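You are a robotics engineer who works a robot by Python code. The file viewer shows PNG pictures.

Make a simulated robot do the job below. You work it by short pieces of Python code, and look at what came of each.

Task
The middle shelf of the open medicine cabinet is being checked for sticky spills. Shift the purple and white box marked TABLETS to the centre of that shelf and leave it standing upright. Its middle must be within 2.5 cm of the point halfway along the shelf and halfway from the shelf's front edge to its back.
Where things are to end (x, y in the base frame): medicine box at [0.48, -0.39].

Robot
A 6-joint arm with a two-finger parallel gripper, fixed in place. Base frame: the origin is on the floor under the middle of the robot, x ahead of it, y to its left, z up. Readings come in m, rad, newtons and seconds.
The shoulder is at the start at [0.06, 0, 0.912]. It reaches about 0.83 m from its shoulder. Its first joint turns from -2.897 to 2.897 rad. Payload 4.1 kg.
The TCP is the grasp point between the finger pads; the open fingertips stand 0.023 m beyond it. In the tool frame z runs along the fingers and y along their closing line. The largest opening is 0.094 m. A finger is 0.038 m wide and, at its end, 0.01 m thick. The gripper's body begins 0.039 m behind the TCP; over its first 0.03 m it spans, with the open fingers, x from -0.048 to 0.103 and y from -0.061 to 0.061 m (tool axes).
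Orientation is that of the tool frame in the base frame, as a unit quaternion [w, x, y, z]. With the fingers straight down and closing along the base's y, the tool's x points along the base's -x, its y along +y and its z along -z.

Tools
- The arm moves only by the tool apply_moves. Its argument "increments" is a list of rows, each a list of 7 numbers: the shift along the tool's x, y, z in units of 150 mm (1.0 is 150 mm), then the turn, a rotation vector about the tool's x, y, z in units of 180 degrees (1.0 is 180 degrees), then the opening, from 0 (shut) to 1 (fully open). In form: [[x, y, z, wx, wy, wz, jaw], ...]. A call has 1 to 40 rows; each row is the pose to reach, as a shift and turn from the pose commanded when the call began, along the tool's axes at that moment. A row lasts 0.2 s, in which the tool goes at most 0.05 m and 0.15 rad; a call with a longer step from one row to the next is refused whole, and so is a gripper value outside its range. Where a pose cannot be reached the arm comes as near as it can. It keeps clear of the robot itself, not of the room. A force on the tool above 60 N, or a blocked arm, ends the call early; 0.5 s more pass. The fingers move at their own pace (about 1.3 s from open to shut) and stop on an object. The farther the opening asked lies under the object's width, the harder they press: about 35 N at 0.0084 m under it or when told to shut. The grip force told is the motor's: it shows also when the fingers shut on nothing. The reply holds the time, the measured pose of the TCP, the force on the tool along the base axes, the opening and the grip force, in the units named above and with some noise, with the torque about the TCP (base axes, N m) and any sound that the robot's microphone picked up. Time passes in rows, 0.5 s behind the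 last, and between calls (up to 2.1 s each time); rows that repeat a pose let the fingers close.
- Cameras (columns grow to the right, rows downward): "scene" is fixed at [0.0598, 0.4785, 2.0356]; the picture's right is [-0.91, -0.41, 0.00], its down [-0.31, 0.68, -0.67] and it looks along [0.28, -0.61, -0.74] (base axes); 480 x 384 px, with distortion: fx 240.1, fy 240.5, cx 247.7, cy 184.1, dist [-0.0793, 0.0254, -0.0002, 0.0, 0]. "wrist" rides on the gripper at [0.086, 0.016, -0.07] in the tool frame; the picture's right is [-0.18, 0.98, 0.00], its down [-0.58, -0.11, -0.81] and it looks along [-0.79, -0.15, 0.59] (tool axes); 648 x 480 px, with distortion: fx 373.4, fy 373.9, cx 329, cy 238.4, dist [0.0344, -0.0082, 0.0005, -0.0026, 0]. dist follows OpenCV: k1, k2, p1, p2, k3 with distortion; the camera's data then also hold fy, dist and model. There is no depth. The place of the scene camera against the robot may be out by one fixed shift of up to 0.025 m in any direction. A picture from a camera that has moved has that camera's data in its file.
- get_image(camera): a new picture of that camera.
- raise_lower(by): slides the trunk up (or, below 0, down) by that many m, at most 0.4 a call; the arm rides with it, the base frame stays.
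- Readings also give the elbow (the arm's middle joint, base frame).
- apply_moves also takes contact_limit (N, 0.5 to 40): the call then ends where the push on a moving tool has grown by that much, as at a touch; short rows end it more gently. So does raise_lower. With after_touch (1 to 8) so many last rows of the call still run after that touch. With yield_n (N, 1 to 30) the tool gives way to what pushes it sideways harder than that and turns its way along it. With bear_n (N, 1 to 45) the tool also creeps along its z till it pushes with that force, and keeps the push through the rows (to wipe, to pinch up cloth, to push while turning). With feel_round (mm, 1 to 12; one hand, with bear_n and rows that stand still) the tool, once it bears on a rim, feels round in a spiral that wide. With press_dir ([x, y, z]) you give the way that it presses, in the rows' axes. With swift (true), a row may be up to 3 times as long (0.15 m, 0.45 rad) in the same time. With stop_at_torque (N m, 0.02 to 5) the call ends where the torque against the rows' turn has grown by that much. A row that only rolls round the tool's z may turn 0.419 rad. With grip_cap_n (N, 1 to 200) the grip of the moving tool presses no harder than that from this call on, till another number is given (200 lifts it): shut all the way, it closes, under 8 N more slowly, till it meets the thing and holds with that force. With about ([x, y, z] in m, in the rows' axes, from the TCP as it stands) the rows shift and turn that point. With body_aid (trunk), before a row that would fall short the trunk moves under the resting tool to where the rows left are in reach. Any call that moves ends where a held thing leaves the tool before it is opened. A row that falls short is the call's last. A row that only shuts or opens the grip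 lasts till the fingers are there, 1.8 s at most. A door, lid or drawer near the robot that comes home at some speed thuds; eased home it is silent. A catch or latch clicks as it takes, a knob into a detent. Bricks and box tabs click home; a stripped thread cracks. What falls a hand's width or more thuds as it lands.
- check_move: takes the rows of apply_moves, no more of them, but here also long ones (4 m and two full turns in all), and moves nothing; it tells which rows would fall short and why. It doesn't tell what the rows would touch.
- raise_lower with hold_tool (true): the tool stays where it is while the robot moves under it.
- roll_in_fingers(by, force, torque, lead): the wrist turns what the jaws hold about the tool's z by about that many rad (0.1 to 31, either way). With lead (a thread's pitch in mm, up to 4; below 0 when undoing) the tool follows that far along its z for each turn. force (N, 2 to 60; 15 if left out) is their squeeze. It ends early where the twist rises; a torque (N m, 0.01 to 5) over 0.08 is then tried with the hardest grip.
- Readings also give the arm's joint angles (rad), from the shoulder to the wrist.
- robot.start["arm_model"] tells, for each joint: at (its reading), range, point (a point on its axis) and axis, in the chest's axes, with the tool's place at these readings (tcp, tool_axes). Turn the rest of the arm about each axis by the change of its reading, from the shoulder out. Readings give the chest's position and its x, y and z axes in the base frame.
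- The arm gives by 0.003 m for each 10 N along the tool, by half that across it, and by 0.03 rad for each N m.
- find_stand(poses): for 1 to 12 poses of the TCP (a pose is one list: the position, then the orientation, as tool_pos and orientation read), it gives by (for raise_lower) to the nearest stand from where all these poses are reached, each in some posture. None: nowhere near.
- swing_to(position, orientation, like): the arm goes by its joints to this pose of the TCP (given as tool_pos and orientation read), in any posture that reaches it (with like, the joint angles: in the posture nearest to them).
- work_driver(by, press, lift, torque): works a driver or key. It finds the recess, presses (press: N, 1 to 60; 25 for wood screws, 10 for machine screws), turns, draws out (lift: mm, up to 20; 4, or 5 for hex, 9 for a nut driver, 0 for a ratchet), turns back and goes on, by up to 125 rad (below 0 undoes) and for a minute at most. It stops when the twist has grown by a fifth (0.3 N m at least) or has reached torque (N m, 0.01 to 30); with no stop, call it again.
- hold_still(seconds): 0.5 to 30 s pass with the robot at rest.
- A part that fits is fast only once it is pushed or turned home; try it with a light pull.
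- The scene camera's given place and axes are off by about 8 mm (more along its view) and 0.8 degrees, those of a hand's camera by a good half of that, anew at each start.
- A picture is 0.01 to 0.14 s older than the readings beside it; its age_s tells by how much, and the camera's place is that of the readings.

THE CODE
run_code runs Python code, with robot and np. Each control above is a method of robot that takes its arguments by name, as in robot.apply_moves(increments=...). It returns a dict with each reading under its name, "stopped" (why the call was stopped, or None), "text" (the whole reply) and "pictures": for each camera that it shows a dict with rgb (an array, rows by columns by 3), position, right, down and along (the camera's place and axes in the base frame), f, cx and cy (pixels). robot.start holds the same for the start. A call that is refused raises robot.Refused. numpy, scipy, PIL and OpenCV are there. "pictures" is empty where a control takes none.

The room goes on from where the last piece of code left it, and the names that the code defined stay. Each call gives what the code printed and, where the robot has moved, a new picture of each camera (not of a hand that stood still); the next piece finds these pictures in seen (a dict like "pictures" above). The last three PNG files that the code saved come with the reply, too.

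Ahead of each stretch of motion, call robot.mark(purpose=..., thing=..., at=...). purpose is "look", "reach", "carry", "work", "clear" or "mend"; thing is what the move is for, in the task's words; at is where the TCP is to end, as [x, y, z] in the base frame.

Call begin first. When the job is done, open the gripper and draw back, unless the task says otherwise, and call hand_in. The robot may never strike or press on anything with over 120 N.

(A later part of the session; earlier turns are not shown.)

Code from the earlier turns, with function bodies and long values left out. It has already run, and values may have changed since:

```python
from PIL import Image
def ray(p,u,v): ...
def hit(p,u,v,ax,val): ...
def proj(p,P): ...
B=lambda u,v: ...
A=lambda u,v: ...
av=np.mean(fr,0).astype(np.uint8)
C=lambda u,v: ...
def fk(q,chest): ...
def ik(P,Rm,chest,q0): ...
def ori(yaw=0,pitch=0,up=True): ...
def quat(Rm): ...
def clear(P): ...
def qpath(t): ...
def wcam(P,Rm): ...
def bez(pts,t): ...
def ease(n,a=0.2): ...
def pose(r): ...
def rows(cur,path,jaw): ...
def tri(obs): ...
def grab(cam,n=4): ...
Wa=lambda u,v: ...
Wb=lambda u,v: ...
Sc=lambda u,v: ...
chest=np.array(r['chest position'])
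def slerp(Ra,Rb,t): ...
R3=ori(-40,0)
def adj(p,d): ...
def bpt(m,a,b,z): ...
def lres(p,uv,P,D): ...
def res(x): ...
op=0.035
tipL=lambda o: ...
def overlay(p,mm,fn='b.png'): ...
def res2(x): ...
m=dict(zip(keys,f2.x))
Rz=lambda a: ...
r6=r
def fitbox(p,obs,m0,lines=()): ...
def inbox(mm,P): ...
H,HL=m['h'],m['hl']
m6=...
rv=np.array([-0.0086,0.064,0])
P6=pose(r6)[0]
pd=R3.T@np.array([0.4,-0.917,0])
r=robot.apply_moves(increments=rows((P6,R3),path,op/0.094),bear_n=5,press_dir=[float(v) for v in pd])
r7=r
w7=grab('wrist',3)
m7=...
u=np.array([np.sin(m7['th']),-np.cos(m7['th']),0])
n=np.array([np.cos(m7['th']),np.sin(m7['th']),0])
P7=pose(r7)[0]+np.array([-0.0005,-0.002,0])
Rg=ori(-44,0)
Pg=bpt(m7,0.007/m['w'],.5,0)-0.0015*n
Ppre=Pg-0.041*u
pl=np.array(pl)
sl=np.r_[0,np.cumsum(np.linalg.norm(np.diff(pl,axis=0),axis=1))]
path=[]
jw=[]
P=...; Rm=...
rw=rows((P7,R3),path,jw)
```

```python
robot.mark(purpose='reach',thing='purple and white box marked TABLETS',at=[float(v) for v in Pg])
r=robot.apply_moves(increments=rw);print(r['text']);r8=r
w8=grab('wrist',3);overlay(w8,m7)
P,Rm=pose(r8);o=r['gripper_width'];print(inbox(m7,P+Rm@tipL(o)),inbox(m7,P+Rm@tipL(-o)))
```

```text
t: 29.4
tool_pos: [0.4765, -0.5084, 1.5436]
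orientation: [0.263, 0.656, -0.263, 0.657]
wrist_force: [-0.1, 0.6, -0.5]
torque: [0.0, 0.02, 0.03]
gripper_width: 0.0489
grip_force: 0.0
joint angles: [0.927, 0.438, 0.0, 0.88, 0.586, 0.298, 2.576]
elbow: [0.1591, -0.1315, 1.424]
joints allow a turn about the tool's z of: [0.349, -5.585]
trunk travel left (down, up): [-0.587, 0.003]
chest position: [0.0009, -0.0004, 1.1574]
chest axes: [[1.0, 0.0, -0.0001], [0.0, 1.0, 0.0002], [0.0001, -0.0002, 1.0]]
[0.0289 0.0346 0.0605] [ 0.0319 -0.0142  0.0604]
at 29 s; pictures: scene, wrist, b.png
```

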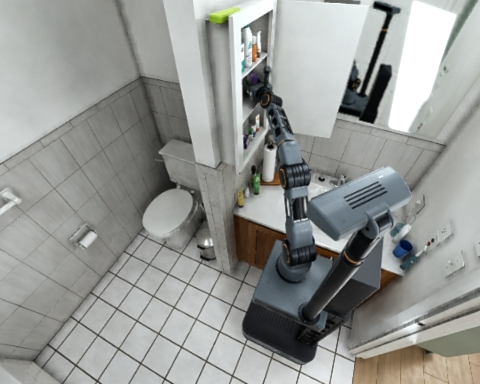

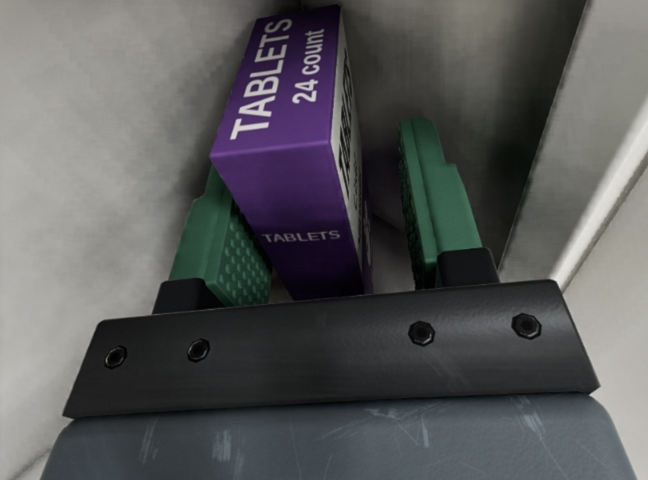

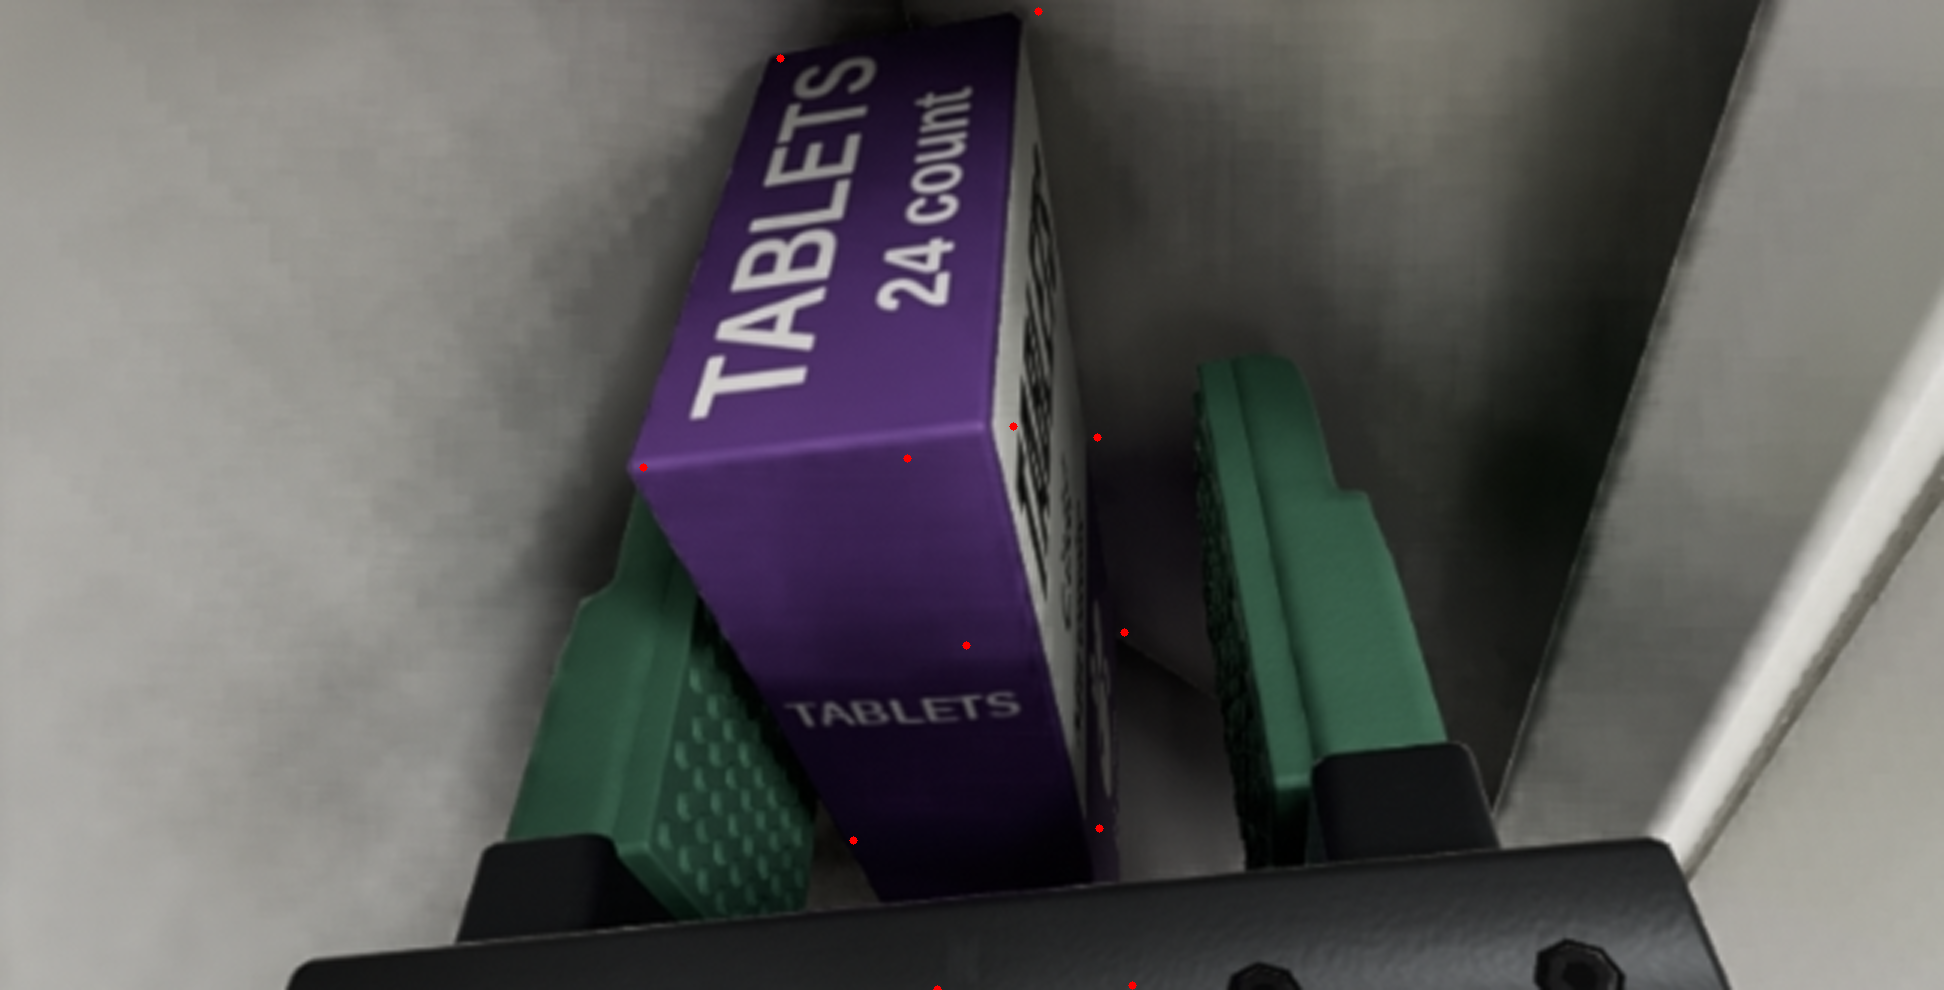

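```python
robot.mark(purpose='reach',thing='purple and white box marked TABLETS',at=[0.479,-0.506,1.544])
r=robot.apply_moves(increments=[[0,-0.003/0.15,0,0,0,0,0.038/0.094],[0,-0.003/0.15,0,0,0,0,0]],grip_cap_n=15);print(r['text']);r9=r
w9=grab('wrist',3);overlay(w9,m7)
```

```text
t: 31.2
tool_pos: [0.4787, -0.5049, 1.5462]
orientation: [0.264, 0.655, -0.263, 0.658]
wrist_force: [0.4, 0.4, 0.5]
torque: [0.05, 0.0, -0.02]
gripper_width: 0.0272
grip_force: 12.9
joint angles: [0.92, 0.433, 0.0, 0.883, 0.565, 0.295, 2.597]
elbow: [0.1605, -0.1301, 1.4254]
joints allow a turn about the tool's z of: [0.349, -5.585]
trunk travel left (down, up): [-0.587, 0.003]
chest position: [0.0008, -0.0002, 1.1574]
chest axes: [[1.0, 0.0, 0.0], [0.0, 1.0, 0.0], [0.0, 0.0, 1.0]]
at 31 s; pictures: scene, wrist, b.png
```

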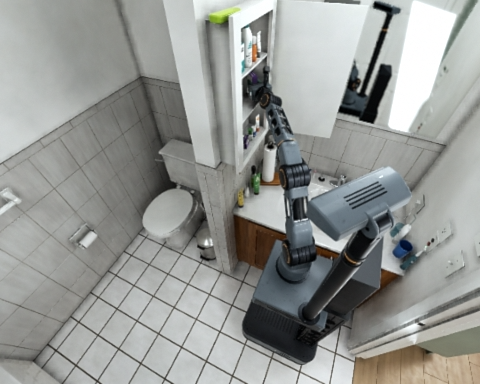

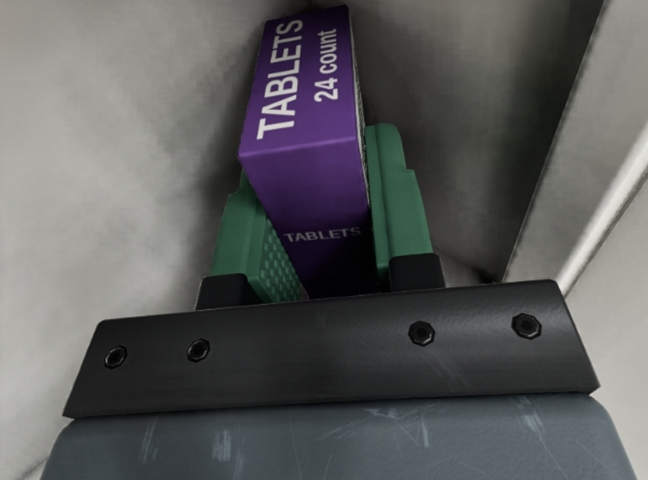

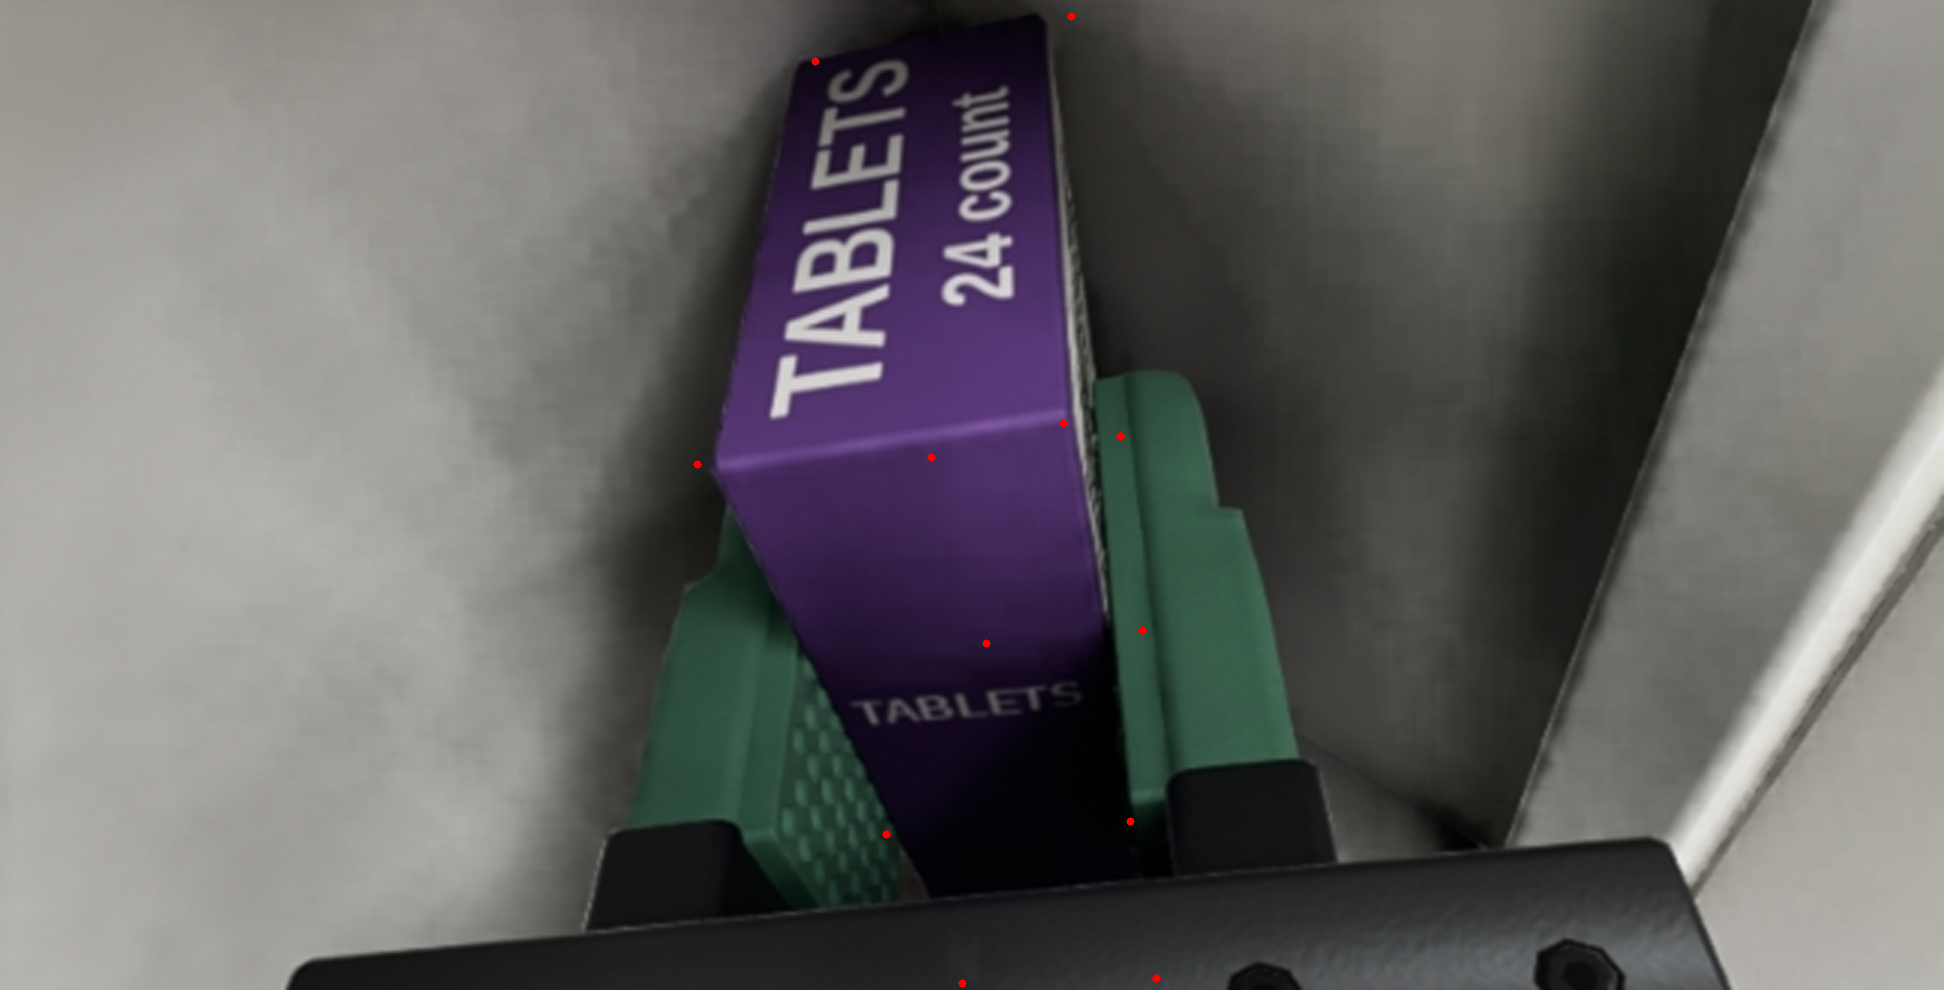

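```python
m9=fitbox(w9,[((1068,413),(0,0,H)),((714,466),(0,1,H)),((1046,12),(1,0,H)),((796,63),(1,1,H))],m7)
P9,R9=pose(r9);cb=R9.T@(bpt(m9,.5,.5,H/2)-P9);print('box centre in tool',cb)
off=np.array([0,0,cb[2]])
c0=P9+Rg@off;c1=np.array([0.482,-0.393,P9[2]+0.004]);Rf=ori(0,0)
path=[]
for t in ease(17,.25):
    c=bez([c0,c0+[-0.02,0.022,0.011],c1+[0,-0.03,0.005],c1],t);Rm=slerp(Rg,Rf,(t-0.08)/0.92)
    path.append((c-Rm@off,Rm))
Pf=path[-1][0]
rw=rows((P9,Rg),path,0);ck=robot.check_move(increments=rw)['text'];print(ck)
assert 'every row' in ck
robot.mark(purpose='carry',thing='purple and white box marked TABLETS',at=[float(Pf[0]),float(Pf[1]),float(P9[2])])
r=robot.apply_moves(increments=rw);print(r['text']);r10=r
assert r['stopped'] is None
path=[(Pf-[0,0,d],Rf) for d in(0.0015,0.003,0.004,0.005,0.006,0.007)]
r=robot.apply_moves(increments=rows((Pf,Rf),path,0),contact_limit=2);print(r['text']);r11=r
w11=grab('wrist',3);overlay(w11,m9)
```

```text
th 45.61115944144619 res [-0.9  1.7 -1.  -2.2 -0.9  0.9  1.3 -0.3  1.2]
[array([ 0.4656, -0.5106,  1.4829]), array([ 0.4851, -0.4906,  1.4829]), array([ 0.5114, -0.5555,  1.4829]), array([ 0.531 , -0.5356,  1.4829])] centre [ 0.4983 -0.5231  1.4829]
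box centre in tool [-0.0141 -0.0004  0.0266]
every row is in reach
t: 35.0
tool_pos: [0.4563, -0.3927, 1.55]
orientation: [0.002, 0.706, 0.0, 0.708]
wrist_force: [-1.5, -0.4, -0.2]
torque: [0.0, 0.02, -0.02]
gripper_width: 0.0271
grip_force: 12.3
joint angles: [1.063, 0.3, 0.0, 1.063, 1.459, 1.07, 1.805]
elbow: [0.1238, -0.1126, 1.4432]
joints allow a turn about the tool's z of: [1.047, -4.712]
trunk travel left (down, up): [-0.587, 0.003]
chest position: [0.0007, -0.0002, 1.1574]
chest axes: [[1.0, 0.0, 0.0], [0.0, 1.0, 0.0], [0.0, 0.0, 1.0]]
t: 36.5
tool_pos: [0.4557, -0.3937, 1.5443]
orientation: [0.001, 0.706, -0.001, 0.708]
wrist_force: [-0.1, -0.4, 0.7]
torque: [0.04, 0.02, 0.0]
gripper_width: 0.0272
grip_force: 11.9
joint angles: [1.063, 0.297, 0.0, 1.082, 1.466, 1.068, 1.789]
elbow: [0.1207, -0.1123, 1.4454]
joints allow a turn about the tool's z of: [1.222, -4.712]
trunk travel left (down, up): [-0.587, 0.003]
chest position: [0.0008, -0.0002, 1.1574]
chest axes: [[1.0, 0.0, 0.0], [0.0, 1.0, 0.0], [0.0, 0.0, 1.0]]
stopped in row 5: the force on the tool changed by as much as was asked; the commanded pose now lies on the row's line, as far along as the tool got
at 37 s; pictures: scene, wrist, b.png
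```

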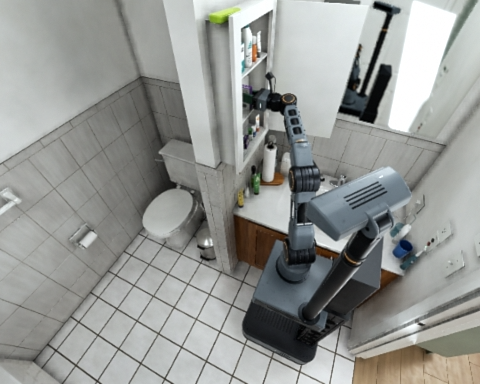

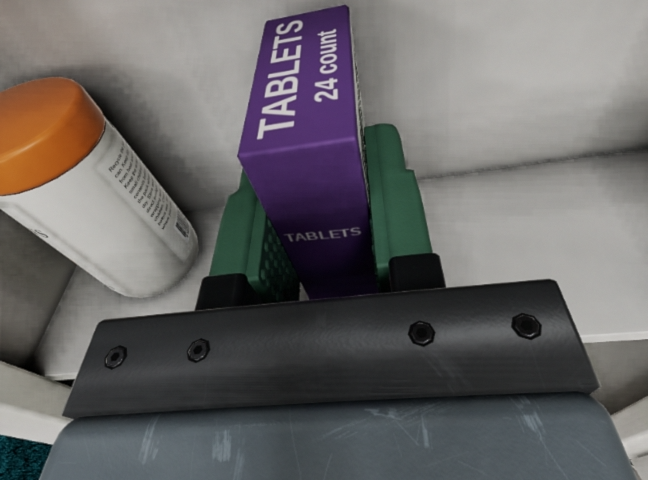

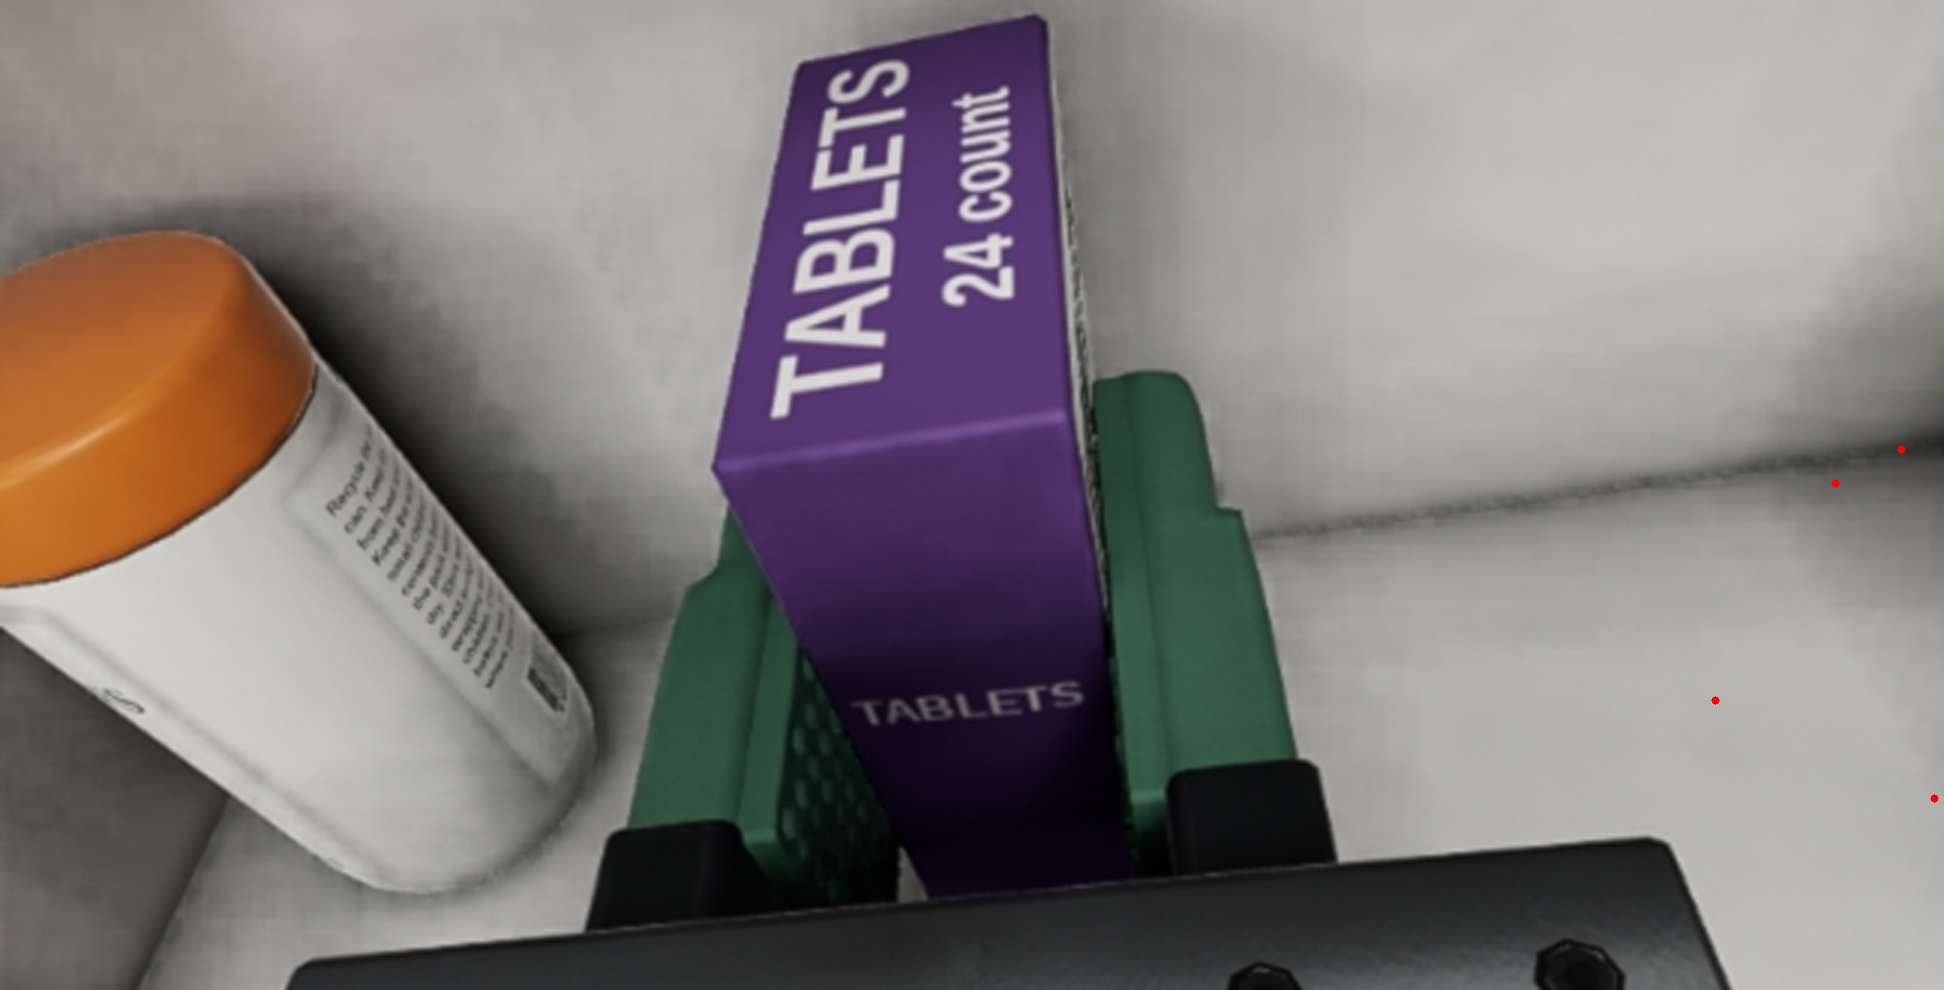

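```python
P11=pose(r11)[0];Pe=P11+[-0.125,0,0.025]
path=[(P11,Rf)]+[(bez([P11,P11+[-0.07,0,0],Pe],t),Rf) for t in ease(10,.3)]
jw=[0.6]+list(np.linspace(0.65,1,10))
robot.mark(purpose='clear',thing='purple and white box marked TABLETS',at=[float(v) for v in Pe])
r=robot.apply_moves(increments=rows((P11,Rf),path,jw));print(r['text'])
w12=grab('wrist',3);sc12=grab('scene')
mf={**m,'th':np.pi/2,'bx':0.4823-m['w']/2,'by':-0.3935-m['d']/2}
overlay(w12,mf)
Image.fromarray(np.hstack([av[0:200,195:315],sc12['rgb'][0:200,195:315]])).resize((1440,1200),Image.BICUBIC).save('c.png')
```

```text
t: 39.8
tool_pos: [0.3313, -0.3939, 1.5689]
orientation: [0.001, 0.707, 0.001, 0.708]
wrist_force: [-0.5, -0.3, -0.6]
torque: [0.03, 0.02, 0.03]
gripper_width: 0.0942
grip_force: 0.0
joint angles: [1.337, 0.154, 0.0, 1.194, 1.52, 1.344, 1.796]
elbow: [0.0765, -0.0793, 1.4586]
joints allow a turn about the tool's z of: [1.222, -4.712]
trunk travel left (down, up): [-0.587, 0.003]
chest position: [0.0007, -0.0002, 1.1574]
chest axes: [[1.0, 0.0, 0.0001], [0.0, 1.0, 0.0], [-0.0001, 0.0, 1.0]]
at 40 s; pictures: scene, wrist, b.png, c.png
```

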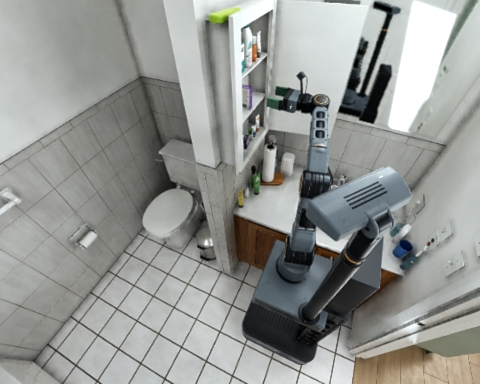

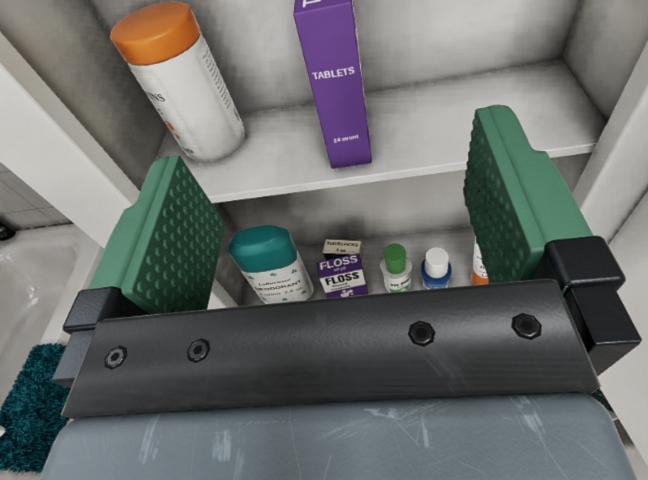

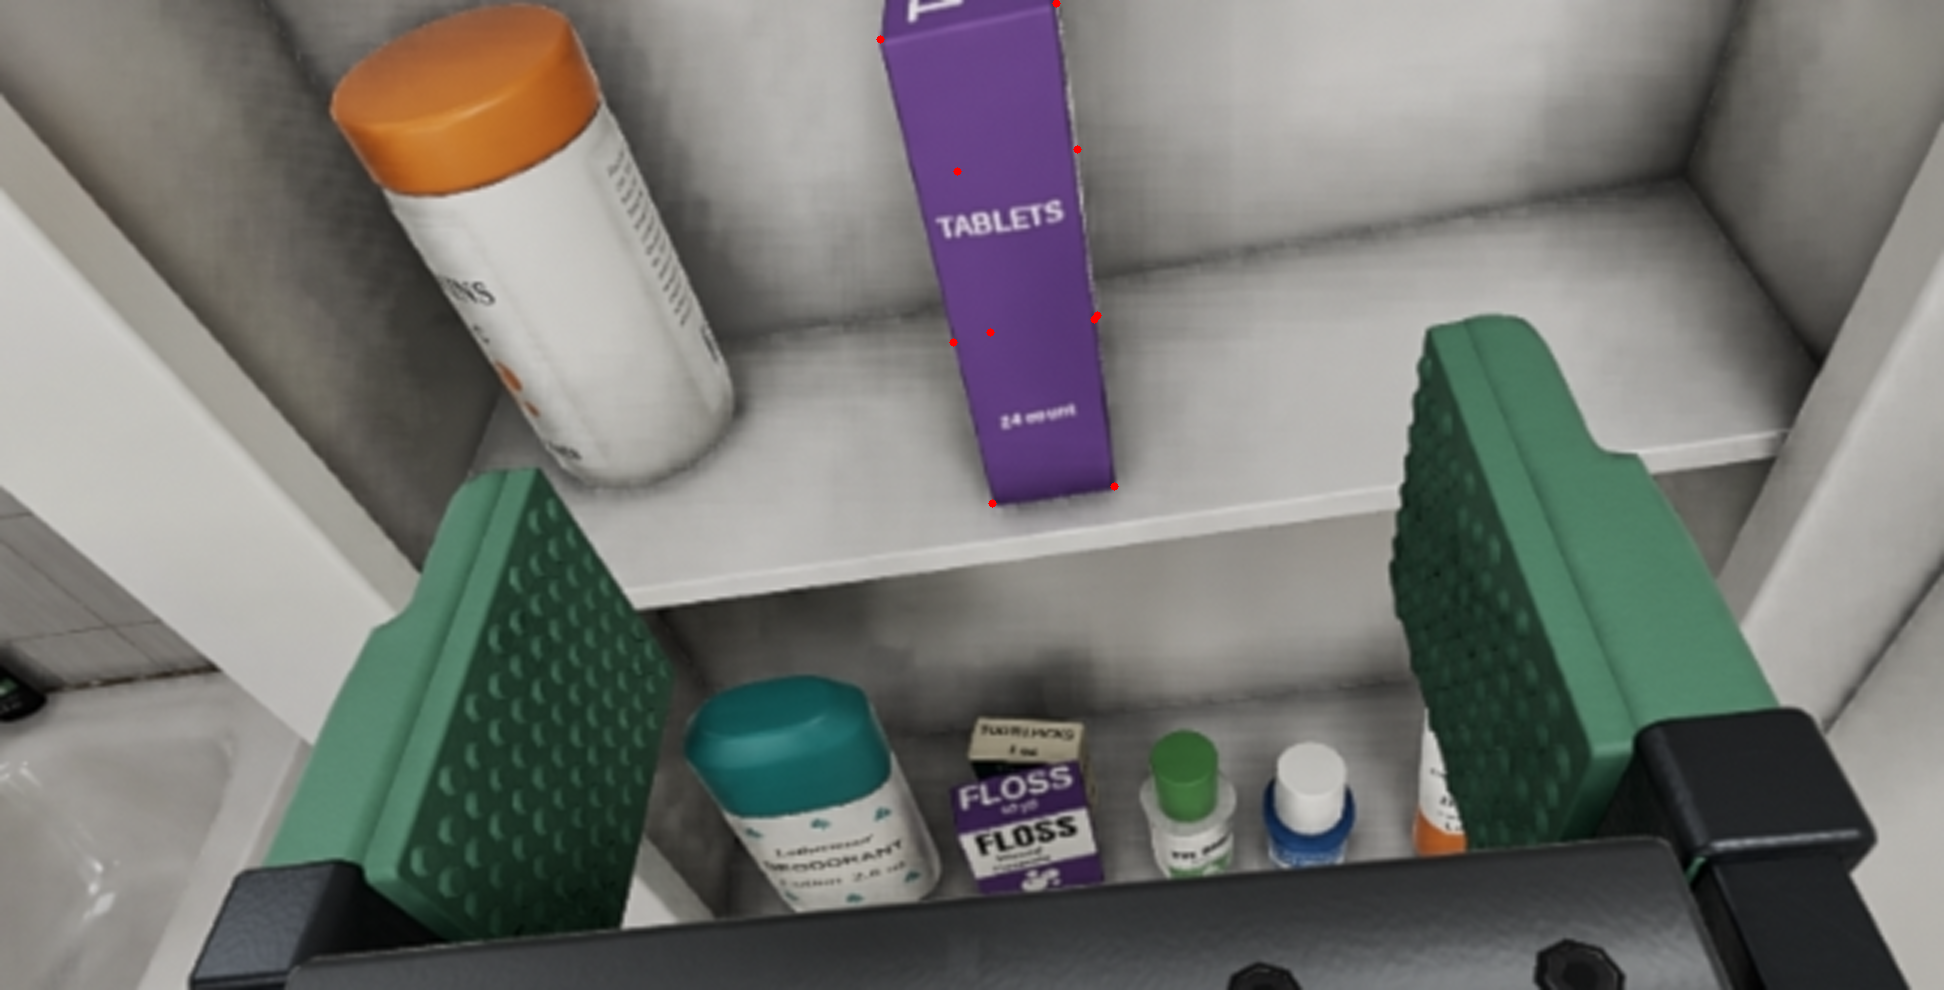

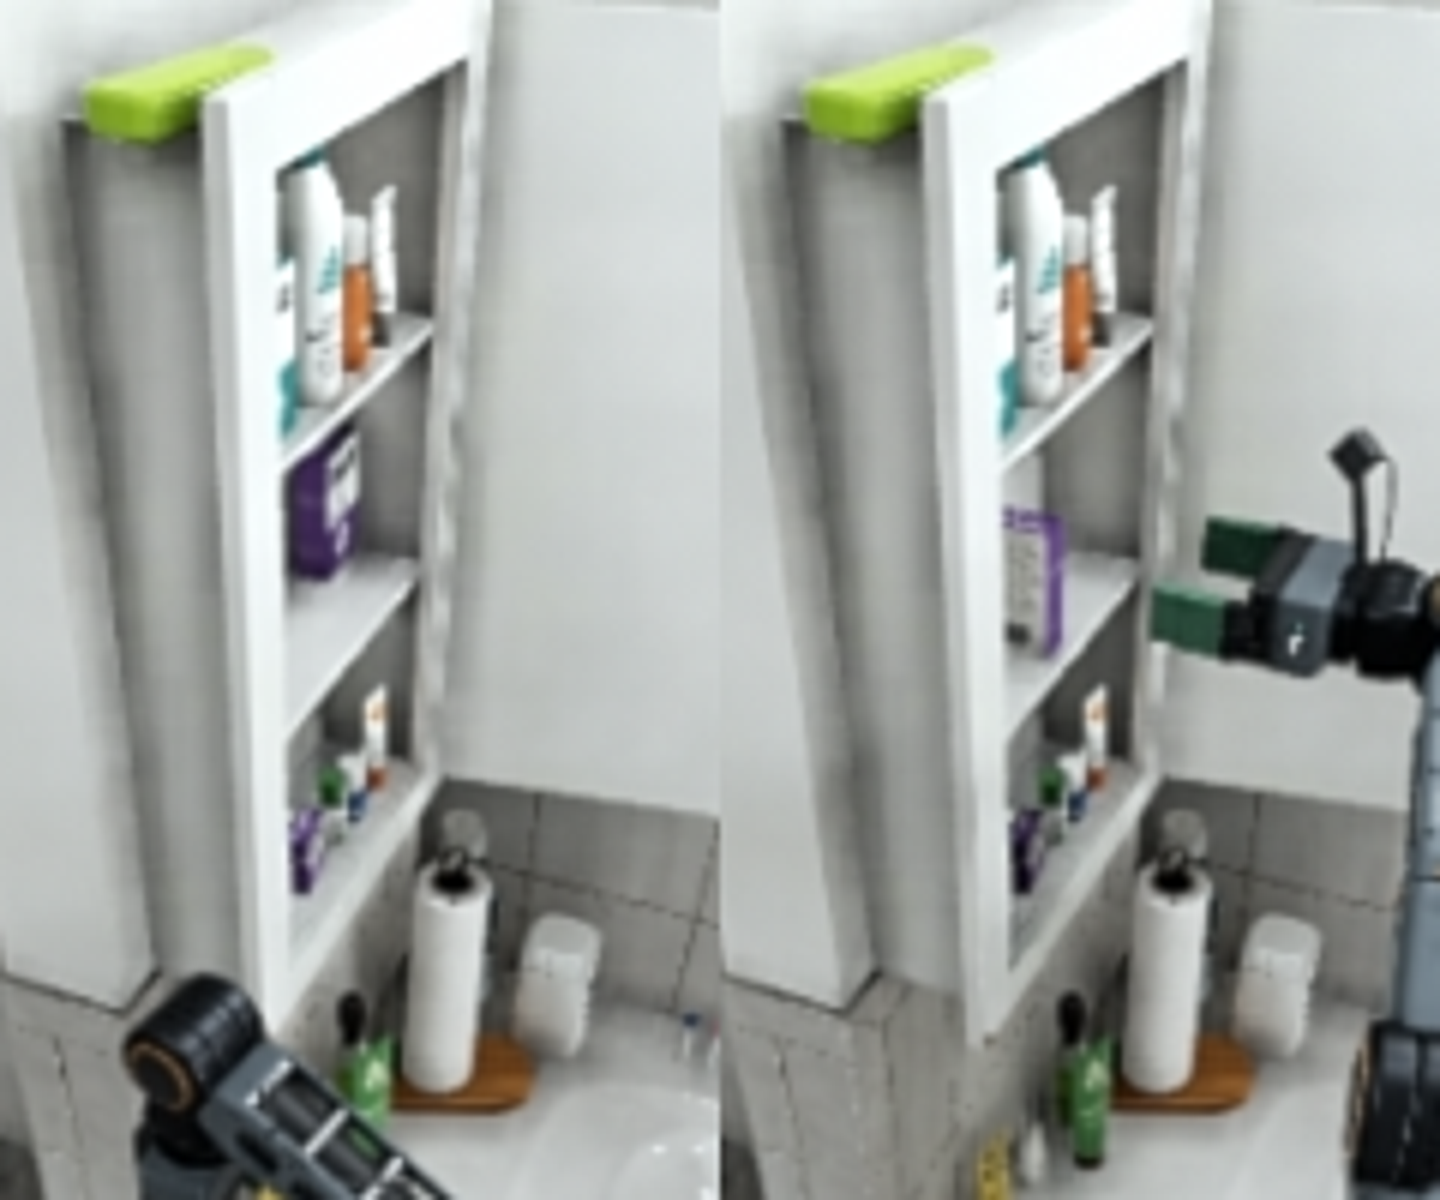

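Request:
hand_in()

```text
Handed in.
```

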